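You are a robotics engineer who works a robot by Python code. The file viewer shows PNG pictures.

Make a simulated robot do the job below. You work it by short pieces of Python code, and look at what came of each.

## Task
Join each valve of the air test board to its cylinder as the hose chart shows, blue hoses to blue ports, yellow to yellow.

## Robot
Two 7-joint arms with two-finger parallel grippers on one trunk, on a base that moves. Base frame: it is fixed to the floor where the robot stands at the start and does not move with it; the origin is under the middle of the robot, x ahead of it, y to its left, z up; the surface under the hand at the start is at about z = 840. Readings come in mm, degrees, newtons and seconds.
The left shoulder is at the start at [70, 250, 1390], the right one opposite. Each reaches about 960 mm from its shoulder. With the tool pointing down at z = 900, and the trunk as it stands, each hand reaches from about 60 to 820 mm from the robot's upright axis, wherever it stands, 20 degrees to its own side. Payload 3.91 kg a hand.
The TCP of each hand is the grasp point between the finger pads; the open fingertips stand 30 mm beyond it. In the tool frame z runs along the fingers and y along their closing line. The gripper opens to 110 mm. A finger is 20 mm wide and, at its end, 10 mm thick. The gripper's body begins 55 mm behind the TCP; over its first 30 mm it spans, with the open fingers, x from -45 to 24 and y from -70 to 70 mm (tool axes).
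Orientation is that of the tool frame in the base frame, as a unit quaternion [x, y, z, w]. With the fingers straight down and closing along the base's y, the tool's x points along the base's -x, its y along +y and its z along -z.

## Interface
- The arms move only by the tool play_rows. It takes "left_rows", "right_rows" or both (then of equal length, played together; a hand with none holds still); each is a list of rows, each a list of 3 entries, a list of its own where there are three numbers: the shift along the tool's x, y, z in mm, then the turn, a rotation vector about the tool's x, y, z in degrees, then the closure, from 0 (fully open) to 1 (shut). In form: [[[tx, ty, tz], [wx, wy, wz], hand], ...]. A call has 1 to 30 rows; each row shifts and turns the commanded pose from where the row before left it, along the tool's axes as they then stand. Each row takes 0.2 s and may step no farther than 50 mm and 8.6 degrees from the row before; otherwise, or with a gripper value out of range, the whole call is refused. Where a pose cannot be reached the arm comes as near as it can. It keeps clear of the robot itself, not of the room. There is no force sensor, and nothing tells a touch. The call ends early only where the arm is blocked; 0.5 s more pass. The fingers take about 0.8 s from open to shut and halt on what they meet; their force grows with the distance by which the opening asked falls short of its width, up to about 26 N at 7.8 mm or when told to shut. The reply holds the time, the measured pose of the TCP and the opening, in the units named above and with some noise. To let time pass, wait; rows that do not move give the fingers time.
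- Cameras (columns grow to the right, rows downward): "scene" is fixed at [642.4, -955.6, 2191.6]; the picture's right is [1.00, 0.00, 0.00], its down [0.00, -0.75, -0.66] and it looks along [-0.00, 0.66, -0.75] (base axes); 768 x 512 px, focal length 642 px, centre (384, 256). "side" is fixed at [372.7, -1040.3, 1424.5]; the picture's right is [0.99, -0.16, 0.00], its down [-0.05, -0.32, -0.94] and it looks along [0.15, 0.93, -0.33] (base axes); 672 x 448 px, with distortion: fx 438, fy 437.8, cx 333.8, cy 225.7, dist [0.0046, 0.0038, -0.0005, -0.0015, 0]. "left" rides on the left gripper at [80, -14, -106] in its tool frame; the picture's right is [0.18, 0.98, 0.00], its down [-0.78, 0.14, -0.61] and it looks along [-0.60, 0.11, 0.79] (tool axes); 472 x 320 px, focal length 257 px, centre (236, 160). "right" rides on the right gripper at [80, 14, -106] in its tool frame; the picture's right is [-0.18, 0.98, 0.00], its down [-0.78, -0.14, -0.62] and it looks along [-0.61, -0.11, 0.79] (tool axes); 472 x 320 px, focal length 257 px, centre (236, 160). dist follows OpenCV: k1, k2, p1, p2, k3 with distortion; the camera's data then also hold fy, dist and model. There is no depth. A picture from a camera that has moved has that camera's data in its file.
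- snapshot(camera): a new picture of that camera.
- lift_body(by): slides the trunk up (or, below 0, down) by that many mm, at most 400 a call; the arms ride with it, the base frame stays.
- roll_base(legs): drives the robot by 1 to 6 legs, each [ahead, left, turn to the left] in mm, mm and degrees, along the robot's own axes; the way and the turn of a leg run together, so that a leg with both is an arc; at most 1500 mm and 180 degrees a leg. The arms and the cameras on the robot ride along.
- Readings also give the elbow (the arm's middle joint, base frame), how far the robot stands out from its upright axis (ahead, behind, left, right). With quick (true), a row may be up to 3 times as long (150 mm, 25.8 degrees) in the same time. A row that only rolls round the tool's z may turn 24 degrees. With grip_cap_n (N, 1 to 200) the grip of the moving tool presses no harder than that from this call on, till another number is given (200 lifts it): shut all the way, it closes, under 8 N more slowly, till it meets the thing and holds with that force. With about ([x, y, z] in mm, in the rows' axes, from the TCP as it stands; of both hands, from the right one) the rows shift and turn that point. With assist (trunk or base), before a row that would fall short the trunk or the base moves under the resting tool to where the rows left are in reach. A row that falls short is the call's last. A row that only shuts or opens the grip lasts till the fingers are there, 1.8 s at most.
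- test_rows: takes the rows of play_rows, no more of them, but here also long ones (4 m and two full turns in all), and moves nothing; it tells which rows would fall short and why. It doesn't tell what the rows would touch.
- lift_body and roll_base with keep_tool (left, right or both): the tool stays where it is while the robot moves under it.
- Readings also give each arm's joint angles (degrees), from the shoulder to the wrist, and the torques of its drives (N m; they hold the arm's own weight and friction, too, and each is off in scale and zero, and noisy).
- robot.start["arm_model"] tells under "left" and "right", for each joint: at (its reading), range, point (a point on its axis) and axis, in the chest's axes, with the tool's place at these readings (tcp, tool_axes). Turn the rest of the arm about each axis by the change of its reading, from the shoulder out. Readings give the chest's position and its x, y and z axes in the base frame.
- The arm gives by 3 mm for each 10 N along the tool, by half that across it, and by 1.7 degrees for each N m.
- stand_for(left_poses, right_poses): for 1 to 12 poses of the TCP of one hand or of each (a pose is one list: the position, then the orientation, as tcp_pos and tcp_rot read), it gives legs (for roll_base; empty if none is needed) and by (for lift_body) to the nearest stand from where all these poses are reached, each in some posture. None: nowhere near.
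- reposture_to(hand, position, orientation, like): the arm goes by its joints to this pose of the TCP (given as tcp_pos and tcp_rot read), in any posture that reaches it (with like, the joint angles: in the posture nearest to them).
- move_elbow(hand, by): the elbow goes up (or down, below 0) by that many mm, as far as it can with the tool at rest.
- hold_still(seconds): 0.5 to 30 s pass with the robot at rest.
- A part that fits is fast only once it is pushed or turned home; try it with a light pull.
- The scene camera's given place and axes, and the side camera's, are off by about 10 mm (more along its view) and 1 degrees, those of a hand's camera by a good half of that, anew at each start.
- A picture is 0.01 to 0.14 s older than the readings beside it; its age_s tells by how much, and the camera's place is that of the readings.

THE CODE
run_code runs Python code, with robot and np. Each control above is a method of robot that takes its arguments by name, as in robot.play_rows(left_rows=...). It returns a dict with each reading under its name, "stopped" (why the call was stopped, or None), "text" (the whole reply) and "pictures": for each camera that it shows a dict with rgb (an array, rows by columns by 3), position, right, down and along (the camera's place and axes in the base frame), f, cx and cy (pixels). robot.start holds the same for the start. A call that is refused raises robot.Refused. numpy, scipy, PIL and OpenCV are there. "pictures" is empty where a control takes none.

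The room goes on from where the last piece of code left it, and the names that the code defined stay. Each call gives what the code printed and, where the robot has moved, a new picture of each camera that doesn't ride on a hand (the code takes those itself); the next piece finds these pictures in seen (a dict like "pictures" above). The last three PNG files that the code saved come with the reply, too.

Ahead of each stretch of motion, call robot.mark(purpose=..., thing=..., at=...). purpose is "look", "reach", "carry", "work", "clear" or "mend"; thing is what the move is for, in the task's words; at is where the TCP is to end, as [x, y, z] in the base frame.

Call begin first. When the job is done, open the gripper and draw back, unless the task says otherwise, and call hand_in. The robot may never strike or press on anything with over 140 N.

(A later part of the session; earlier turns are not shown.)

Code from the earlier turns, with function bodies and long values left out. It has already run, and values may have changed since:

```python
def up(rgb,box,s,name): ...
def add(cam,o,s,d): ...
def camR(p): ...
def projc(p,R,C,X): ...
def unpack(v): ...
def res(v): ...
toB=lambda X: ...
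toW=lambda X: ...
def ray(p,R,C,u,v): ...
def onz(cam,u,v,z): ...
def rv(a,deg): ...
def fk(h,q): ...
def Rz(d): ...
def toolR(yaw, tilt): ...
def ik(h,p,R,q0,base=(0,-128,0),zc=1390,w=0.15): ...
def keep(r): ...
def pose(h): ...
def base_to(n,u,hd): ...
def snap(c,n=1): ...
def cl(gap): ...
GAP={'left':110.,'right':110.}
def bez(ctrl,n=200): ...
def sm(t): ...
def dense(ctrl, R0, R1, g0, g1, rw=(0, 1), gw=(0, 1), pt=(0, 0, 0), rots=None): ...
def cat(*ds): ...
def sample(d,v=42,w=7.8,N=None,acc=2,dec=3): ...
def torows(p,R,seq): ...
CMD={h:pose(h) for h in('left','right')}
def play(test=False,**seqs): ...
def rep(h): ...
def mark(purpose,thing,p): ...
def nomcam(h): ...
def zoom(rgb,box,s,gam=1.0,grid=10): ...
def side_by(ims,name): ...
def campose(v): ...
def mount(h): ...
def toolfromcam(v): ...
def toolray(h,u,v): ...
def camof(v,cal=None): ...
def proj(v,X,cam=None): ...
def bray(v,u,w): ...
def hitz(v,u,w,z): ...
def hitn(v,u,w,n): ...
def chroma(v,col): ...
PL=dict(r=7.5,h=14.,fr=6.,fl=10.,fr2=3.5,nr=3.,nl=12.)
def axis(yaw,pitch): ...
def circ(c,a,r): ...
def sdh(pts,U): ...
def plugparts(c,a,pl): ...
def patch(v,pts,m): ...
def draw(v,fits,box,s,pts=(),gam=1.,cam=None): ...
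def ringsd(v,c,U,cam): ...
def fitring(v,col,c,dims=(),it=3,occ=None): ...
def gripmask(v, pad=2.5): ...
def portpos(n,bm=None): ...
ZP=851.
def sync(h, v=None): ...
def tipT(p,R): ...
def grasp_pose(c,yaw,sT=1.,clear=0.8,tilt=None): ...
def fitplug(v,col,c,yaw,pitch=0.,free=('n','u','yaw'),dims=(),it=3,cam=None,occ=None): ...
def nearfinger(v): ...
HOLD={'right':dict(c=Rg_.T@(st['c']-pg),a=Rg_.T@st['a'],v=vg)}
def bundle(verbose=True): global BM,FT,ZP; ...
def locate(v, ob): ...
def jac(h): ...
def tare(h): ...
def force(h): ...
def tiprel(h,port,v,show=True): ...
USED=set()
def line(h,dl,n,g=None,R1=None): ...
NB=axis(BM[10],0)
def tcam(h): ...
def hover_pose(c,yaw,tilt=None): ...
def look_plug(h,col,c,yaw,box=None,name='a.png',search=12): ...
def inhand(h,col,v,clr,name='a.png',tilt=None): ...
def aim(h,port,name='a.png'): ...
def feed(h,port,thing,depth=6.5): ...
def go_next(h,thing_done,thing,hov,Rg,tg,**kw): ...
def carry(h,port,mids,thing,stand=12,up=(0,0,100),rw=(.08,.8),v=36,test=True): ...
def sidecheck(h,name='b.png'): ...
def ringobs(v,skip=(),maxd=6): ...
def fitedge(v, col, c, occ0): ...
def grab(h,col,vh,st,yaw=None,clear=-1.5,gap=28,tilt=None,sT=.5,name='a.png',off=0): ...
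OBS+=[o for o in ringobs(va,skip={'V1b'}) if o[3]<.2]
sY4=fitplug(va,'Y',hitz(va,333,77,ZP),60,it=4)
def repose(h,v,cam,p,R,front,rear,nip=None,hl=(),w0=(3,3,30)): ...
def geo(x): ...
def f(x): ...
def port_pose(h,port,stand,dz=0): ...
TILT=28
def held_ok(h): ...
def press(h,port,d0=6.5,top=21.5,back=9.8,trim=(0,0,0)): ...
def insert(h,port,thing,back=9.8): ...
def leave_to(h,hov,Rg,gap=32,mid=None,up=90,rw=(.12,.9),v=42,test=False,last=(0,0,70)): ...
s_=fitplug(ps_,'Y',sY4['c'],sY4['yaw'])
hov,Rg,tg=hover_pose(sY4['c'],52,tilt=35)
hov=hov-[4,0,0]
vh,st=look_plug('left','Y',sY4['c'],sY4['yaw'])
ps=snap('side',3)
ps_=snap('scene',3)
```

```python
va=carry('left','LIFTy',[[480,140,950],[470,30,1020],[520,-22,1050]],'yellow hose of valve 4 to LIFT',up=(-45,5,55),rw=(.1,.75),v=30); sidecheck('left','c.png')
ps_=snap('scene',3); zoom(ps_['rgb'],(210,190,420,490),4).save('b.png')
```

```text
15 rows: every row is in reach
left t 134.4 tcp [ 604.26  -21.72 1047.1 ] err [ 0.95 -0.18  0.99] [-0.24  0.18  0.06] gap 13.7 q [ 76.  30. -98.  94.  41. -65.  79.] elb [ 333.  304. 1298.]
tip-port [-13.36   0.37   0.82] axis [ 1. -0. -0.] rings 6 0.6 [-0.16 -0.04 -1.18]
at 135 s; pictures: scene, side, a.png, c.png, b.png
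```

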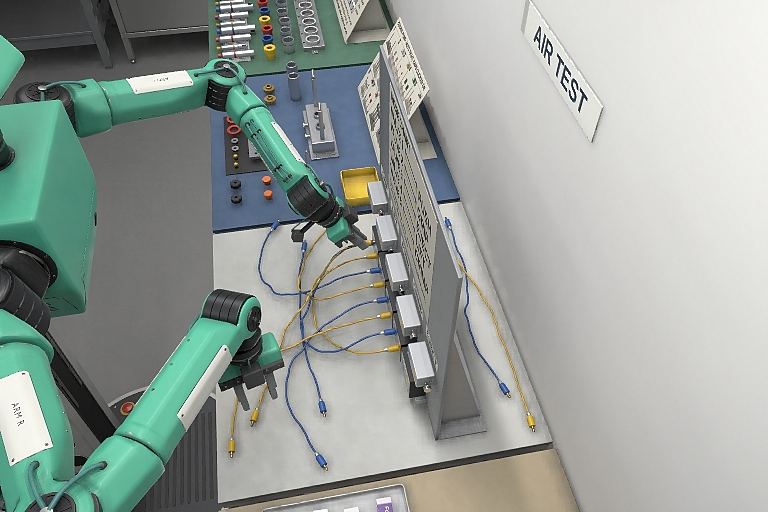

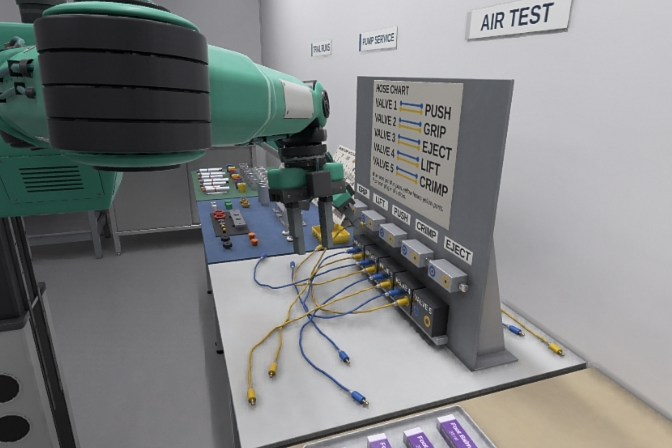

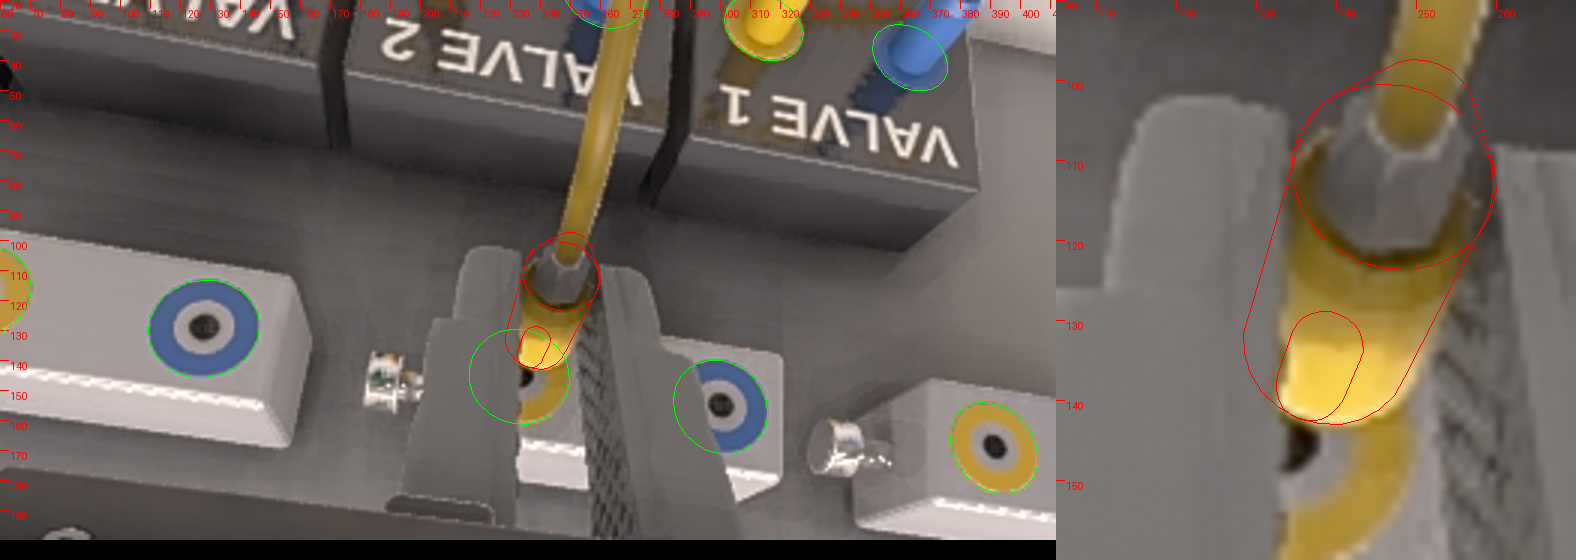

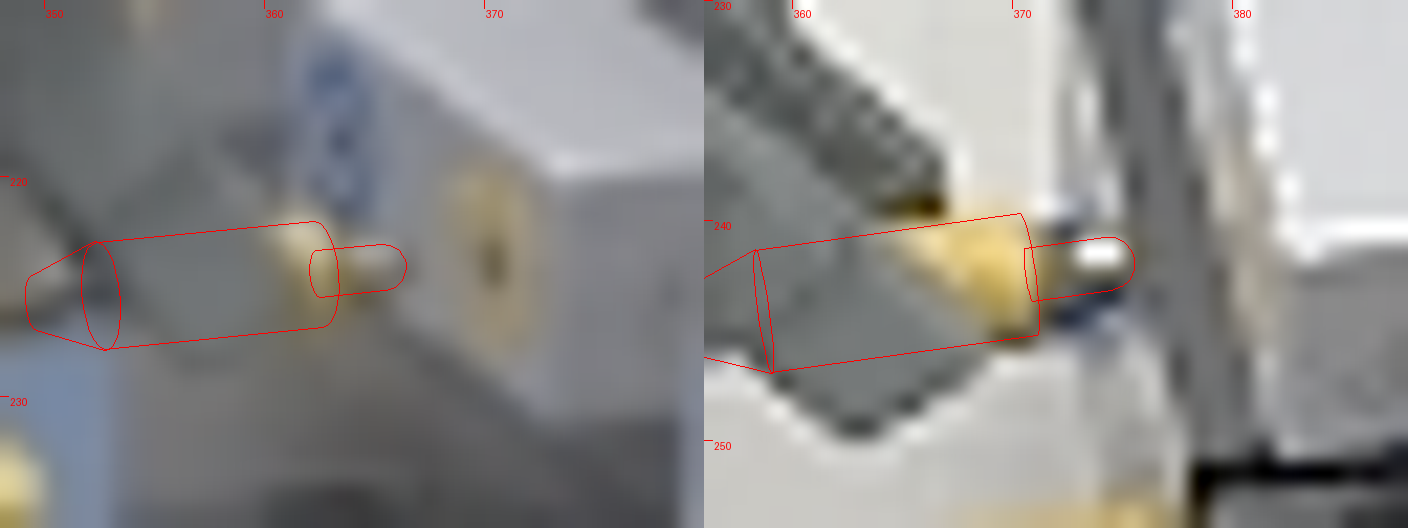

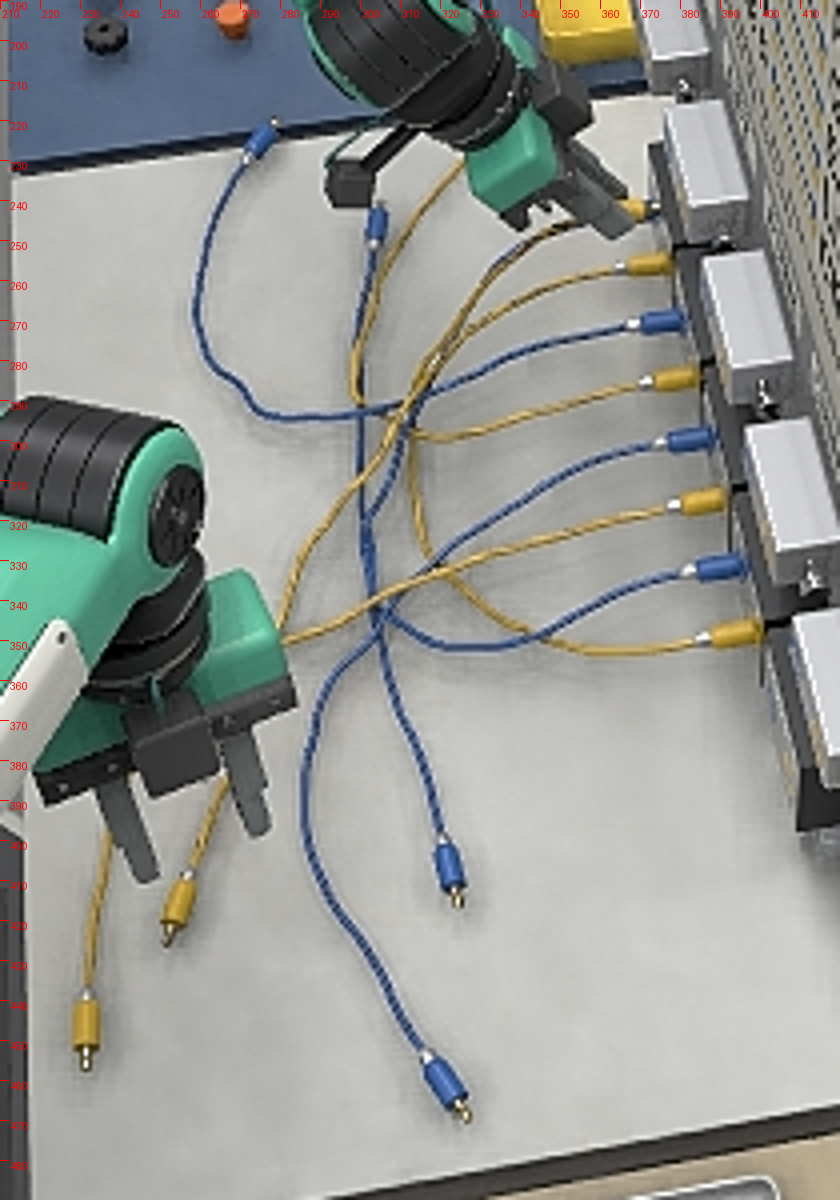

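```python
ob=ringobs(va,skip={'LIFTy'}); cam=locate(va,ob)[2]
for o in ob: print(o[1],proj(va,portpos(o[1]),cam)[0]-o[2],o[3])
OBS+=[o for o in ob if o[3]<.2]
insert('left','LIFTy','yellow hose of valve 4 into LIFT')
```

```text
GRIPb [-0.03 -0.01] 0.15
GRIPy [-0.05  0.11] 0.15
PUSHb [ 0.05 -0.04] 0.15
PUSHy [-0.03  0.04] 0.15
V1b [ 0.28 -0.57] 0.4
V1y [ 0.21 -0.32] 0.4
left t 135.9 tcp [ 621.37  -21.06 1048.3 ] err [-0.44  0.57  2.19] [-0.09  0.17 -0.02] gap 13.6 q [ 76.  29. -97.  91.  42. -64.  76.] elb [ 338.  293. 1299.]
tip-port [4.56 0.01 0.5 ] axis [ 1. -0. -0.] rings 5 0.28 [-0.09  0.16 -0.25]
force [ 4.15  0.18 -1.06]
left t 137.5 tcp [ 627.9   -22.08 1046.6 ] err [ 2.79 -0.42  0.79] [0.   0.01 0.02] gap 13.6 q [ 77.  28. -98.  90.  43. -63.  76.] elb [ 337.  294. 1299.]
tip-port [11.18 -0.17  0.64] axis [ 1. -0. -0.] rings 4 0.19 [ 0.69 -1.23 -1.34]
force [ 0.59 -1.54 -3.11]
HOME
at 137 s; pictures: scene, side, c.png
```

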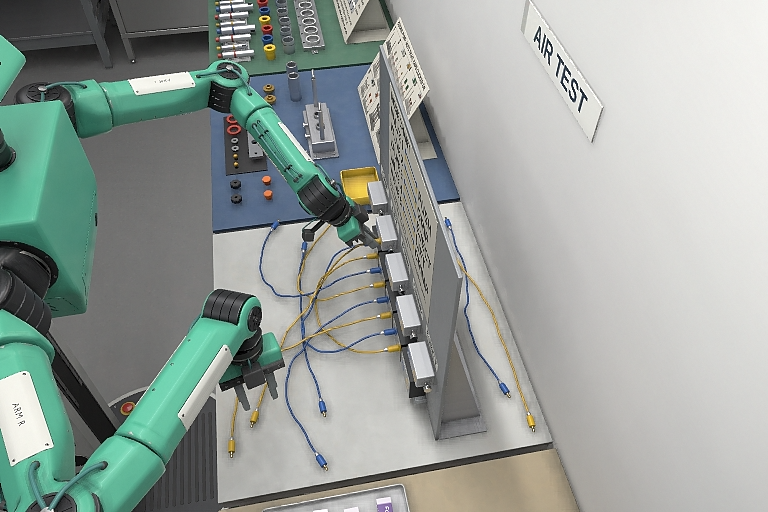

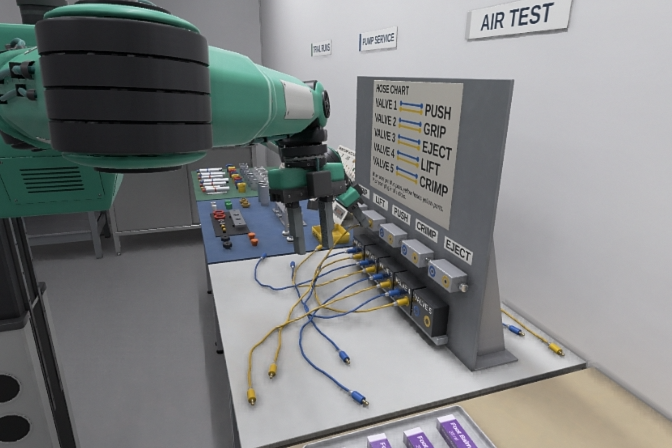

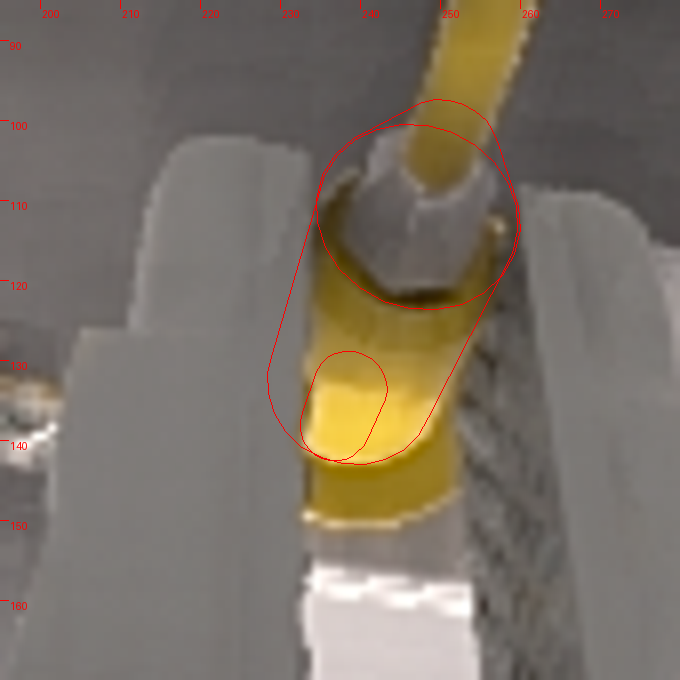

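```python
def scene_plug(col,uv,yaw,v=None):
    v=v or ps_; s=fitplug(v,col,hitz(v,*uv,ZP),yaw,it=4); print('scene plug',s['c'],round(s['yaw'],1),round(s['rms'],2)); return s
s_=scene_plug('B',(304.5,245.5),85)
for uv in [(316,236),(311,244),(307,251),(304,260)]: print(hitz(ps_,*uv,843))
hov,Rg,tg=hover_pose(s_['c'],s_['yaw'])
go_next('left','yellow hose at LIFT','free end of the blue hose of valve 4',hov,Rg,tg,gap=26,mid=[[500,120,1090]],up=70,last=(0,15,90),rw=(.1,.8))
vh,st=look_plug('left','B',s_['c'],s_['yaw'])
ps_=snap('scene',3); ps=snap('side',3); side_by([zoom(ps_['rgb'],(260,180,400,320),5),zoom(ps['rgb'],(260,180,400,320),5)],'b.png')
```

```text
scene plug [473.41 154.37 847.62] 77.6 0.07
[512.04 195.16 843.  ]
[494.33 167.22 843.  ]
[480.18 143.06 843.  ]
[468.2  111.55 843.  ]
15 rows: every row is in reach
left t 138.0 tcp [ 626.22  -22.38 1046.6 ] err [ 1.1  -0.72  0.79] [0.13 0.15 0.05] gap 28.6 q [ 77.  28. -98.  90.  43. -64.  76.] elb [ 337.  294. 1299.]
left t 141.4 tcp [467.82 132.29 918.4 ] err [-1.07 -1.49  0.65] [ 0.24 -0.07  0.17] gap 25.5 q [ 58.  37. -93.  94.  44. -94. 143.] elb [ 267.  346. 1216.]
plug [474.88 154.27 847.62] 76.9 0.13
at 141 s; pictures: scene, side, a.png, b.png
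```

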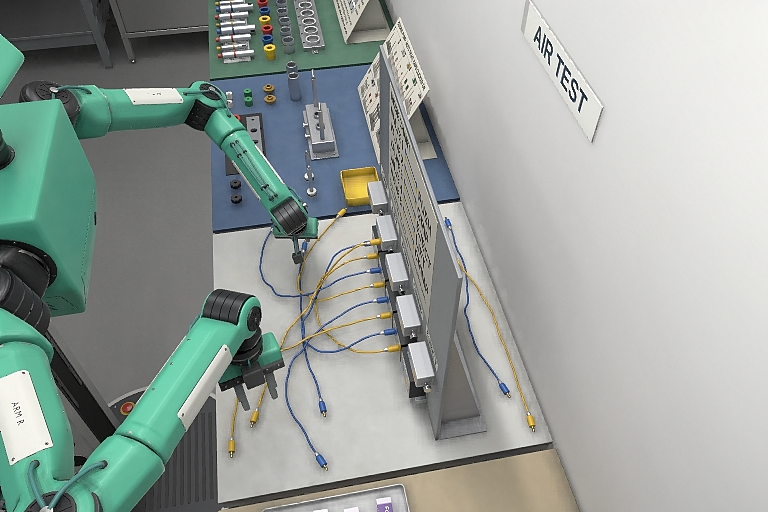

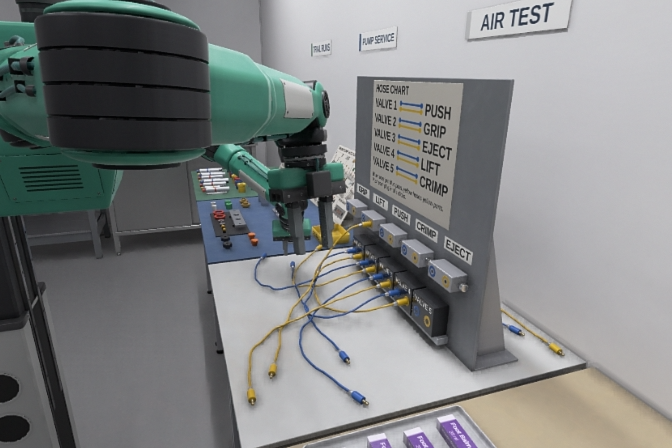

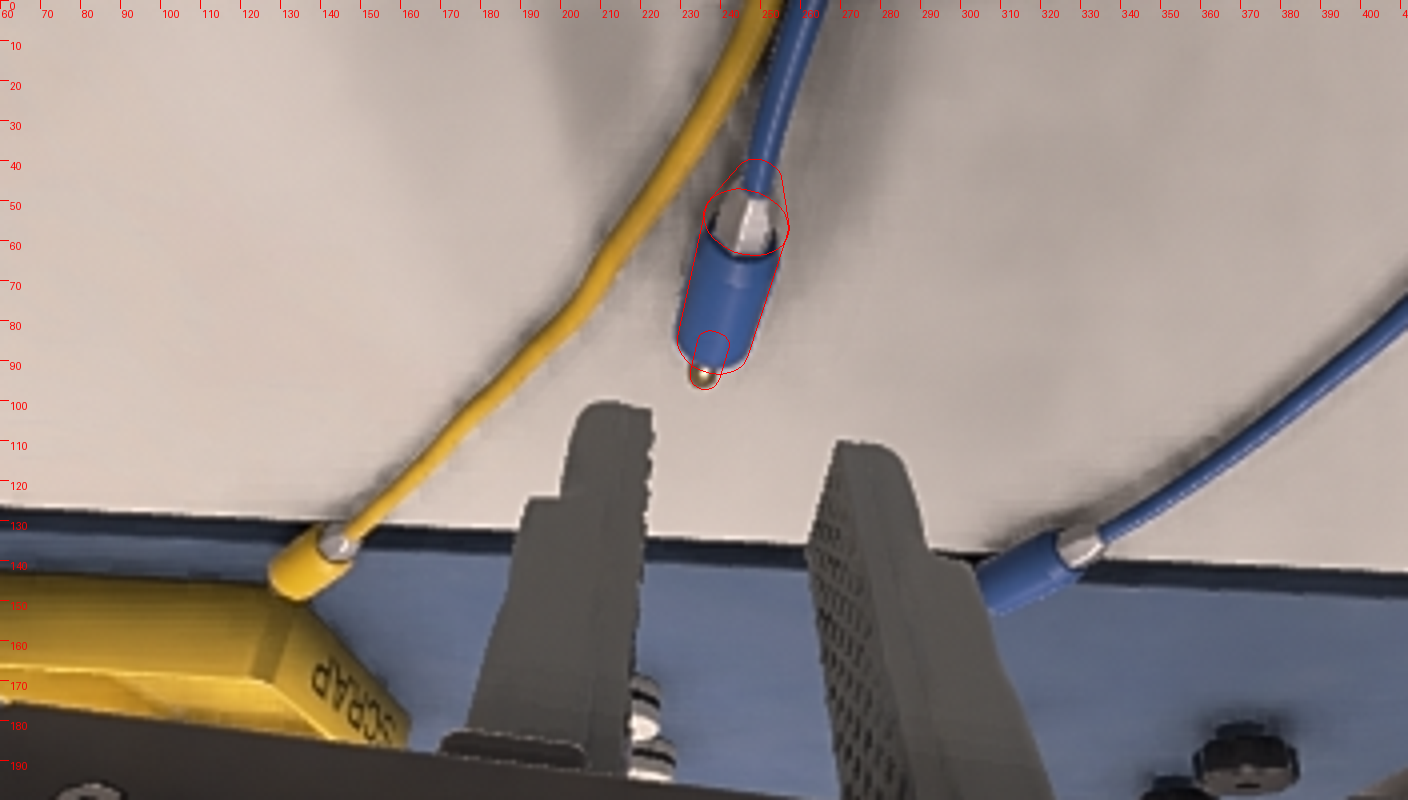

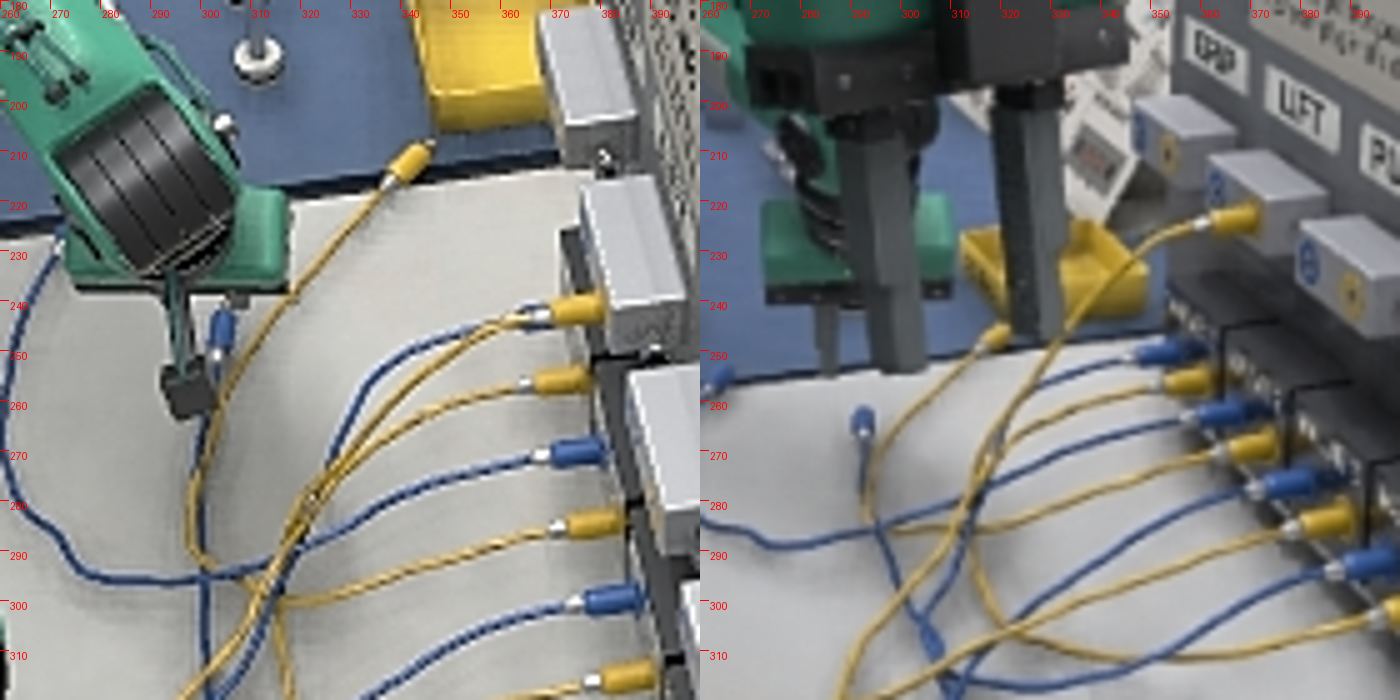

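```python
a_=axis(st['yaw'],0); l_=axis(st['yaw']+90,0)
for uv in [(237,27),(226,44),(214,61),(204,76),(190,89),(176,103)]:
    d=hitz(vh,*uv,843.2)-st['c']; print(round(d@a_,1),round(d@l_,1))
```

```text
-30.2 -9.3
-16.6 -14.0
-0.4 -20.2
16.2 -26.2
34.1 -36.4
56.6 -48.5
at 141 s; pictures: none, as the robot has not moved
```

```python
def grab(h,col,vh,st,yaw=None,clear=-1.8,gap=26,tilt=None,sT=0,name='a.png',off=0,ahead=0):
    tilt=tilt or TILT; yaw=st['yaw'] if yaw is None else yaw
    sync(h,vh); pc,_=toolfromcam(vh); p0,R0=CMD[h]
    c=st['c']+np.r_[(p0-pc)[:2],0]; o=axis(yaw+90,0)*off
    tg,Rg=grasp_pose(c,yaw,sT=sT,clear=clear,tilt=tilt); tare(h)
    t1=tg+o+axis(yaw,0)*ahead+[0,0,1.8 if ahead else 0]
    sq=sample(dense([p0,np.r_[t1[:2],p0[2]-12],t1+[0,0,15],t1],R0,Rg,GAP[h],gap,rw=(0,.5)),v=22,acc=1,dec=3)
    if ahead: sq+=[(t1+(tg+o-t1)*x,Rg,gap) for x in(.15,.6,1)]
    play(**{h:sq+[(tg+o*.3,Rg,gap-abs(off)*1.4),(tg+o*.3,Rg,0)]})
    F,dt=force(h); v=snap(h,3); p,R=toolfromcam(v)
    zc=((p+R@[10,0,30])[2]+(pose(h)[0]+pose(h)[1]@[10,0,30])[2]+clear+ZP-7+.5)/3-(ZP-7)
    print('force',F,dt,'corner over table',round(zc,2))
    return inhand(h,col,v,-.7 if F[2]<-3 else float(np.clip(zc+.7,-.6,4)),name,tilt)
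vg=grab('left','B',vh,st,gap=23,off=2.7,ahead=15)
zoom(vg['rgb'],(120,20,360,190),5,.7).save('b.png')
```

```text
left t 143.7 tcp [474.02 142.52 874.3 ] err [3.18 2.37 4.15] [ 0.1  -0.73  0.22] gap 13.9 q [ 56.  36. -94.  88.  41. -88. 142.] elb [ 265.  337. 1198.]
force [ -1.2   -3.12 -10.74] [-5.54 -4.64 -3.39  0.13  1.2   1.28 -0.18] corner over table 1.47
in hand [ 6.44 -0.95 23.33] yaw off 0.5 rms 0.15
at 144 s; pictures: scene, side, a.png, b.png
```

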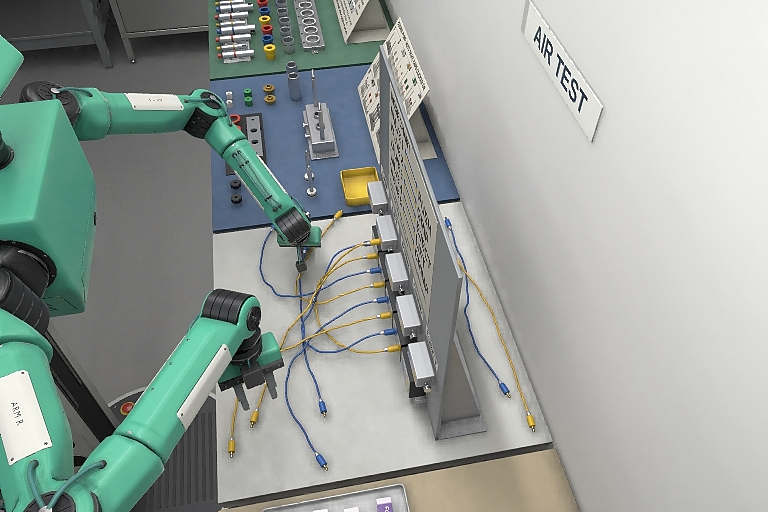

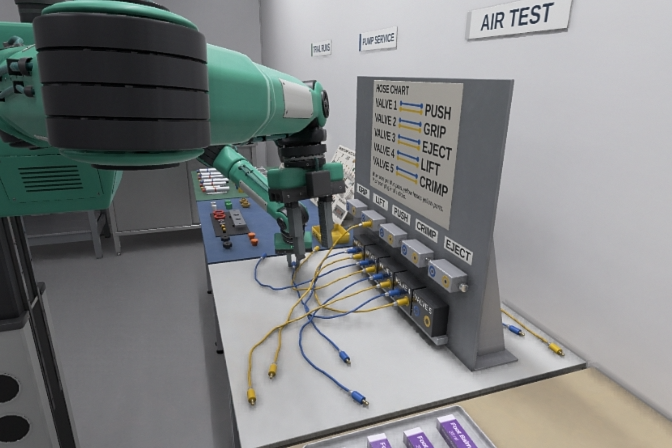

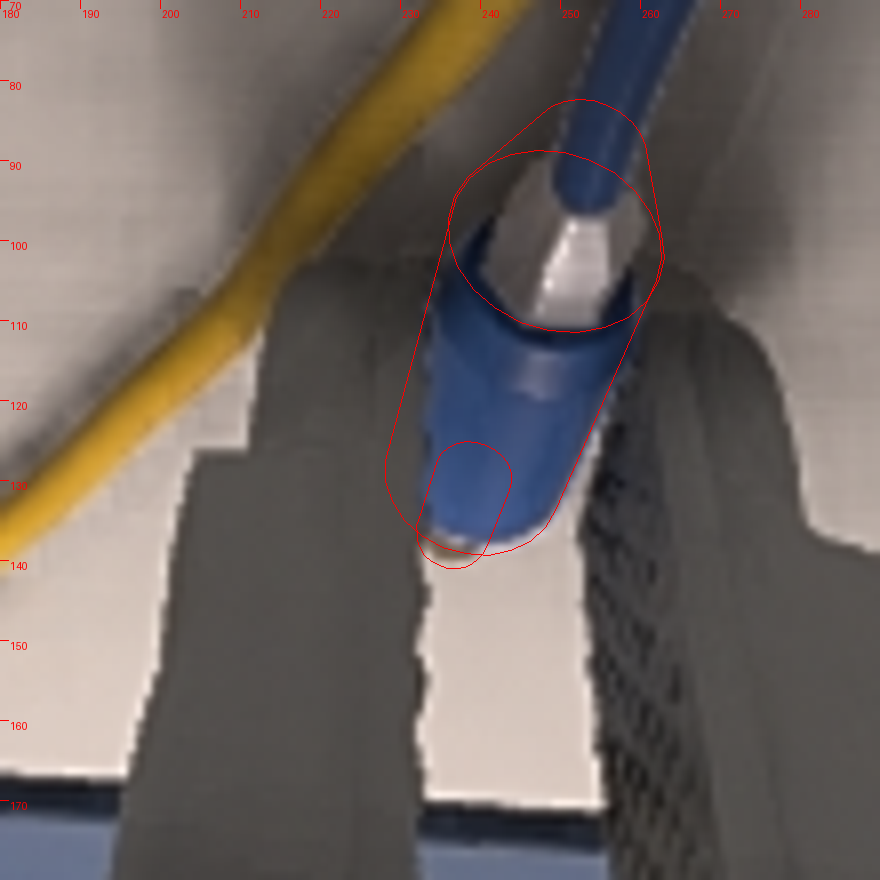

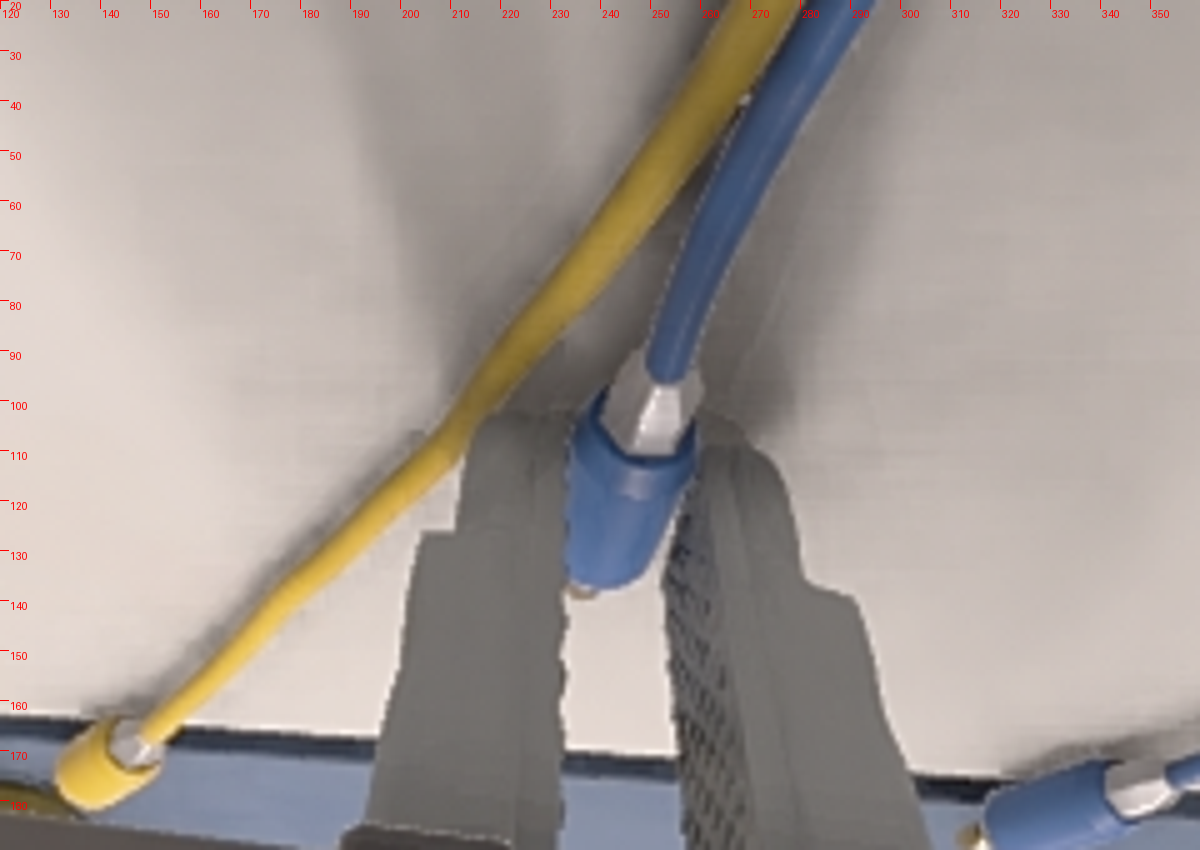

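```python
inhand('left','B',vg,3.3); H=HOLD['left']
sync('left',vg); p0,R0=CMD['left']; cw=p0+R0@H['c']; print(cw)
yaw=np.degrees(np.arctan2(R0[1,2],R0[0,2])); l_=axis(yaw+90,0)
# the commanded pose is still about 4 mm under the true one
prev=p0-np.array([2.4,2.0,3.8]); CMD['left']=(prev,R0)
c2=np.r_[(cw+l_*14)[:2],ZP]; tg,Rg=grasp_pose(c2,yaw,sT=0,clear=-1.8)
mark('mend','free end of the blue hose of valve 4',tg)
p1=p0+[0,0,1.2]; p2=p1+l_*14
play(left=[(p1,R0,0),(p1+l_*5,R0,0),(p1+l_*11,R0,0),(p2,R0,0),(p2,R0,0),(p2,R0,21)])
vh=snap('left',3); st=fitplug(vh,'B',c2,yaw,it=4,occ=nearfinger(vh)); print(st['c'],st['yaw'],st['rms'])
draw(vh,[st],(150,40,330,180),6,gam=.7).save('a.png')
```

```text
in hand [ 3.07  0.3  29.65] yaw off 0.5 rms 0.13
[477.23 153.65 847.06]
left t 145.8 tcp [462.71 146.78 876.1 ] err [1.89 0.64 0.25] [-0.29  0.59 -0.11] gap 21.1 q [ 55.  37. -94.  91.  41. -88. 142.] elb [ 259.  345. 1198.]
[464.97 156.71 847.62] 77.81285628608416 0.11273039192171805
at 146 s; pictures: scene, side, a.png
```

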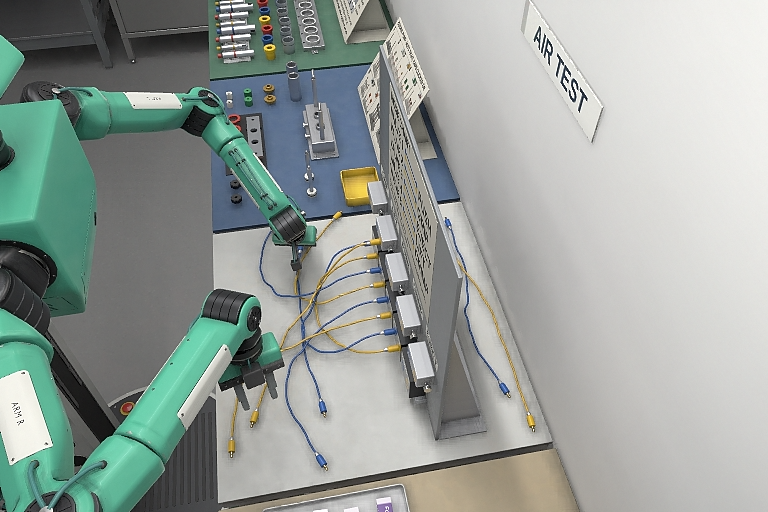

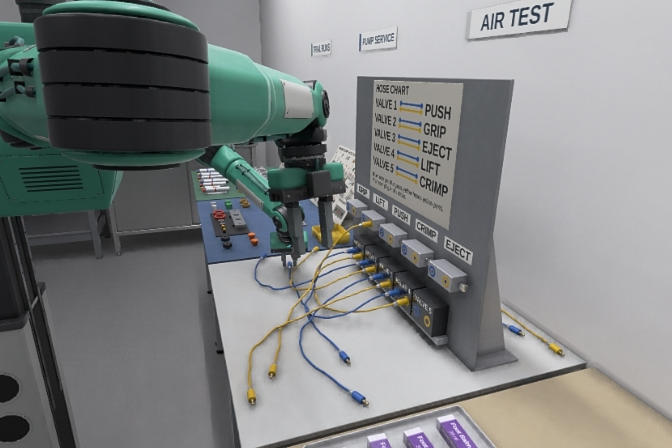

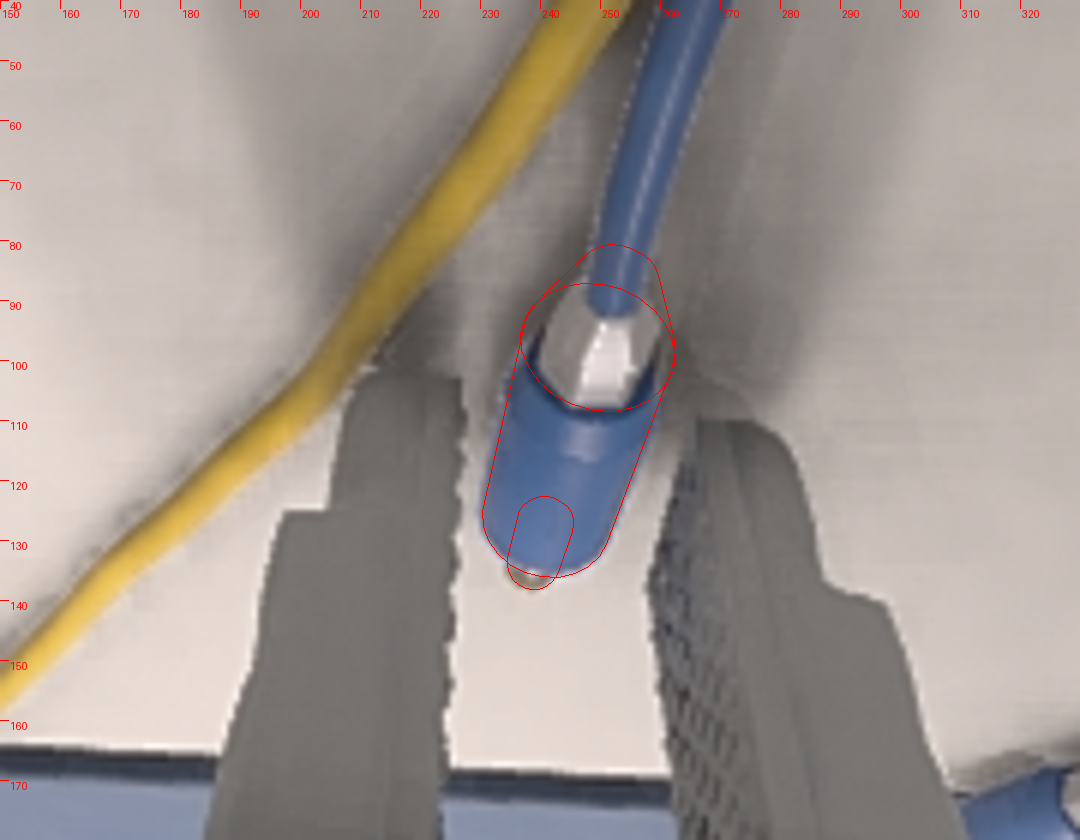

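```python
a_=axis(st['yaw'],0); l_=axis(st['yaw']+90,0)
for uv in [(235,59),(224,73),(213,88),(204,102),(198,108),(185,118)]:
    d=hitz(vh,*uv,843.2)-st['c']; print(round(d@a_,1),round(d@l_,1))
pp,RR=toolfromcam(vh); d=pp+RR@[0,0,30]-st['c']; print('T',d@a_,d@l_,d[2])
```

```text
-35.3 -11.1
-25.2 -15.3
-12.6 -20.1
1.0 -24.6
7.9 -28.1
21.2 -36.5
T 4.078012945529251 -0.2959806313480862 2.2386108498910744
at 146 s; pictures: none, as the robot has not moved
```

```python
sync('left',vh); pc,_=toolfromcam(vh); p0,R0=CMD['left']
tg,Rg=grasp_pose(st['c']+np.r_[(p0-pc)[:2],0],st['yaw'],sT=1.,clear=-1.8); tare('left')
play(left=[(tg+l_*1.3+[0,0,4],Rg,20),(tg+l_*1.3,Rg,20),(tg+l_*1.3,Rg,20),(tg+l_*1.3,Rg,0)])
F,dt=force('left'); vg=snap('left',3); print(F,dt,toolfromcam(vg)[0])
inhand('left','B',vg,-.7 if F[2]<-3 else -.3)
```

```text
left t 147.0 tcp [460.88 143.56 874.2 ] err [ 0.07 -0.51  4.05] [ 0.12 -0.25 -0.25] gap 14.1 q [ 55.  36. -94.  90.  41. -89. 143.] elb [ 260.  341. 1198.]
[-1.84 -0.86 -6.35] [-4.1  -0.73 -2.37  0.26  0.83  0.49 -0.1 ] [460.46 142.76 873.32]
in hand [ 3.55 -0.71 24.87] yaw off 1.5 rms 0.13
at 147 s; pictures: scene, side, a.png
```

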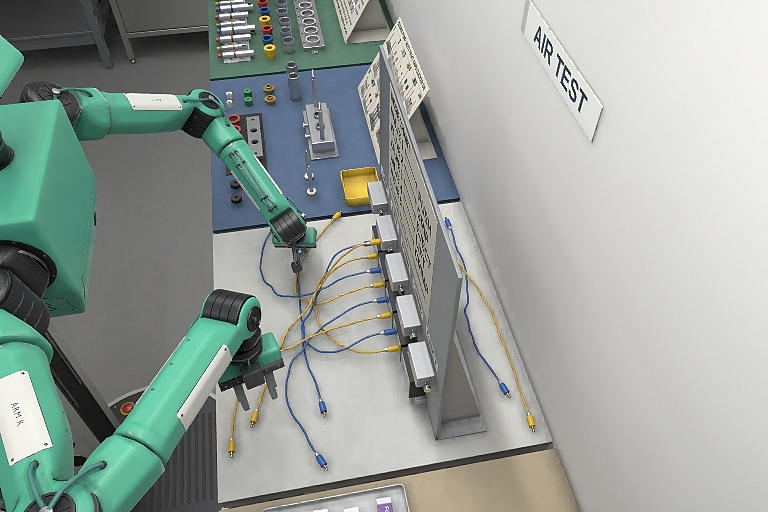

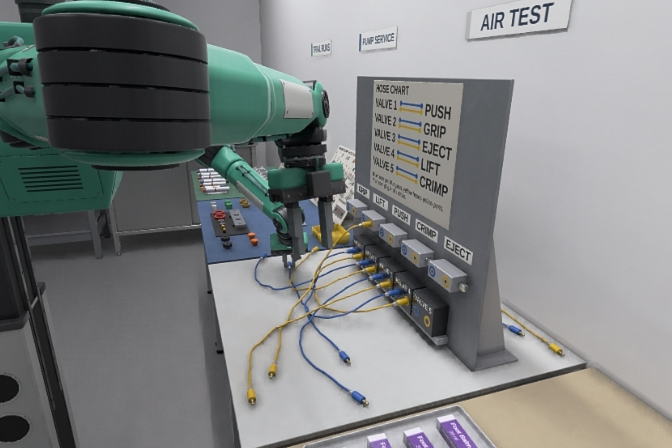

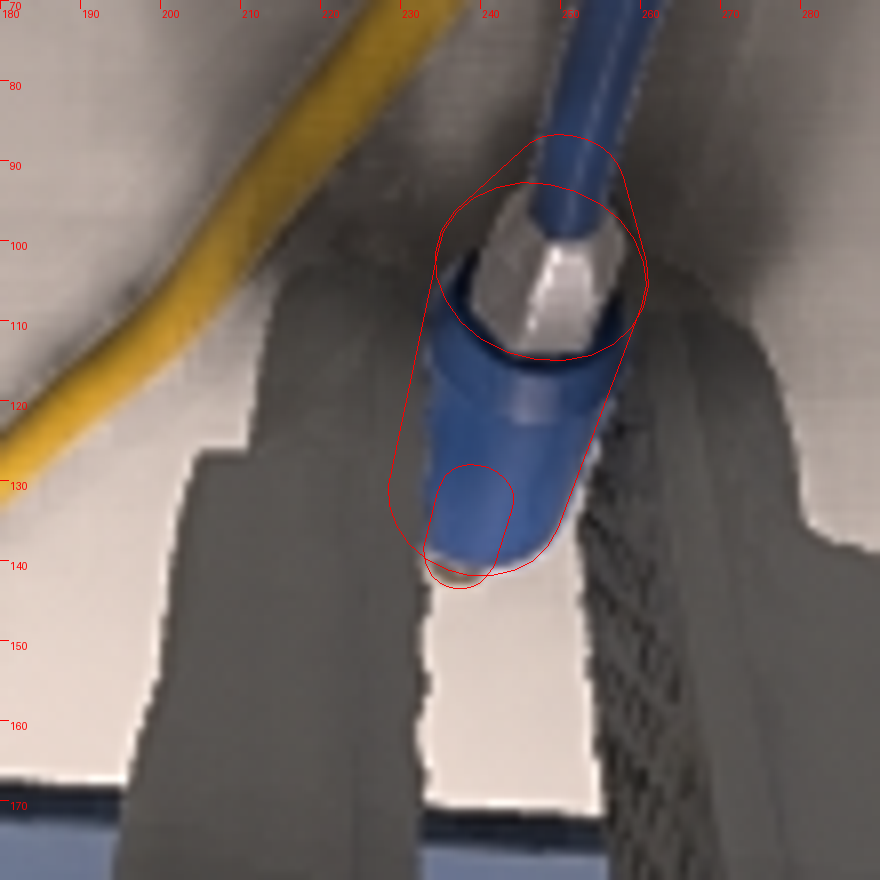

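```python
p0,R0=CMD['left']; p1=p0+l_*2.0-a_*1.2
play(left=[(p1,R0,0),(p1,R0,17),(p1,R0,17),(p1,R0,0)])
F,dt=force('left'); vg=snap('left',3); print(F,dt,toolfromcam(vg)[0])
inhand('left','B',vg,-.7 if F[2]<-3 else -.3)
```

```text
left t 147.9 tcp [458.36 142.61 870.8 ] err [-0.24 -0.72  0.65] [ 0.42 -0.09 -0.11] gap 14.1 q [ 55.  36. -94.  90.  41. -89. 143.] elb [ 257.  341. 1194.]
[-0.58 -1.47 -1.24] [-1.2  -0.7  -0.42  0.84  0.3   0.31  0.12] [457.98 144.   871.69]
in hand [-1.99  0.26 28.32] yaw off -0.2 rms 0.13
at 148 s; pictures: scene, side, a.png
```

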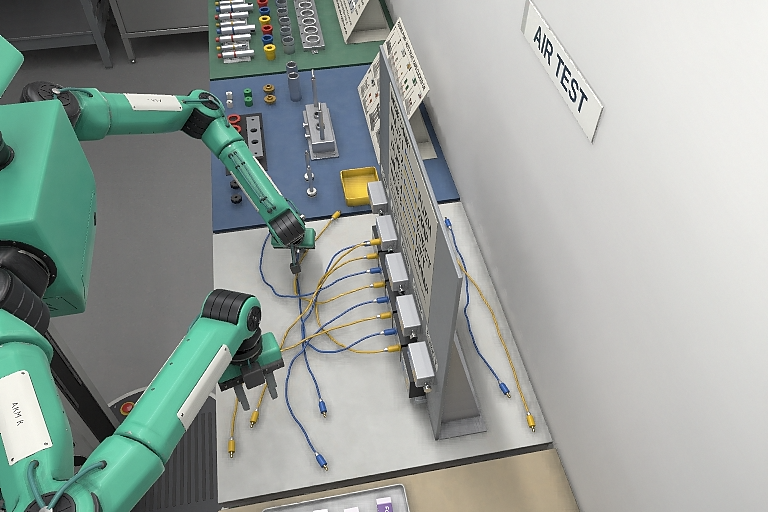

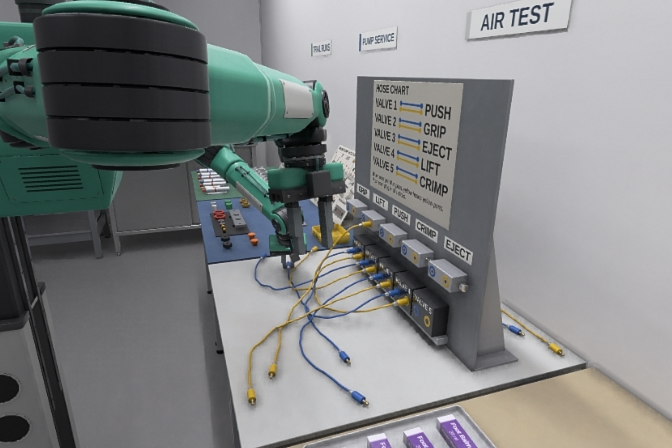

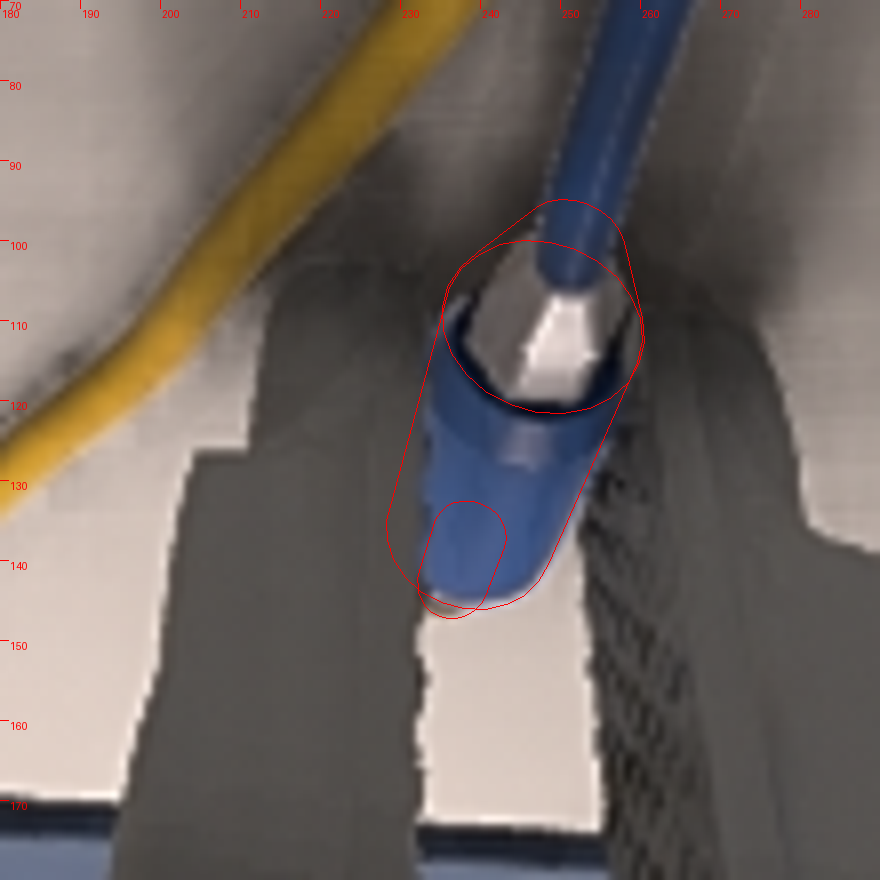

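```python
import inspect
ps_=snap('scene',3); sd_=snap('side',3); vl=snap('left',3)
zoom(ps_['rgb'],(150,100,560,512),3,.8).save('a.png')
zoom(sd_['rgb'],(150,60,600,400),3,.8).save('b.png')
zoom(vl['rgb'],(0,0,472,320),3,.8).save('c.png')
```

```text
at 148 s; pictures: a.png, b.png, c.png
```

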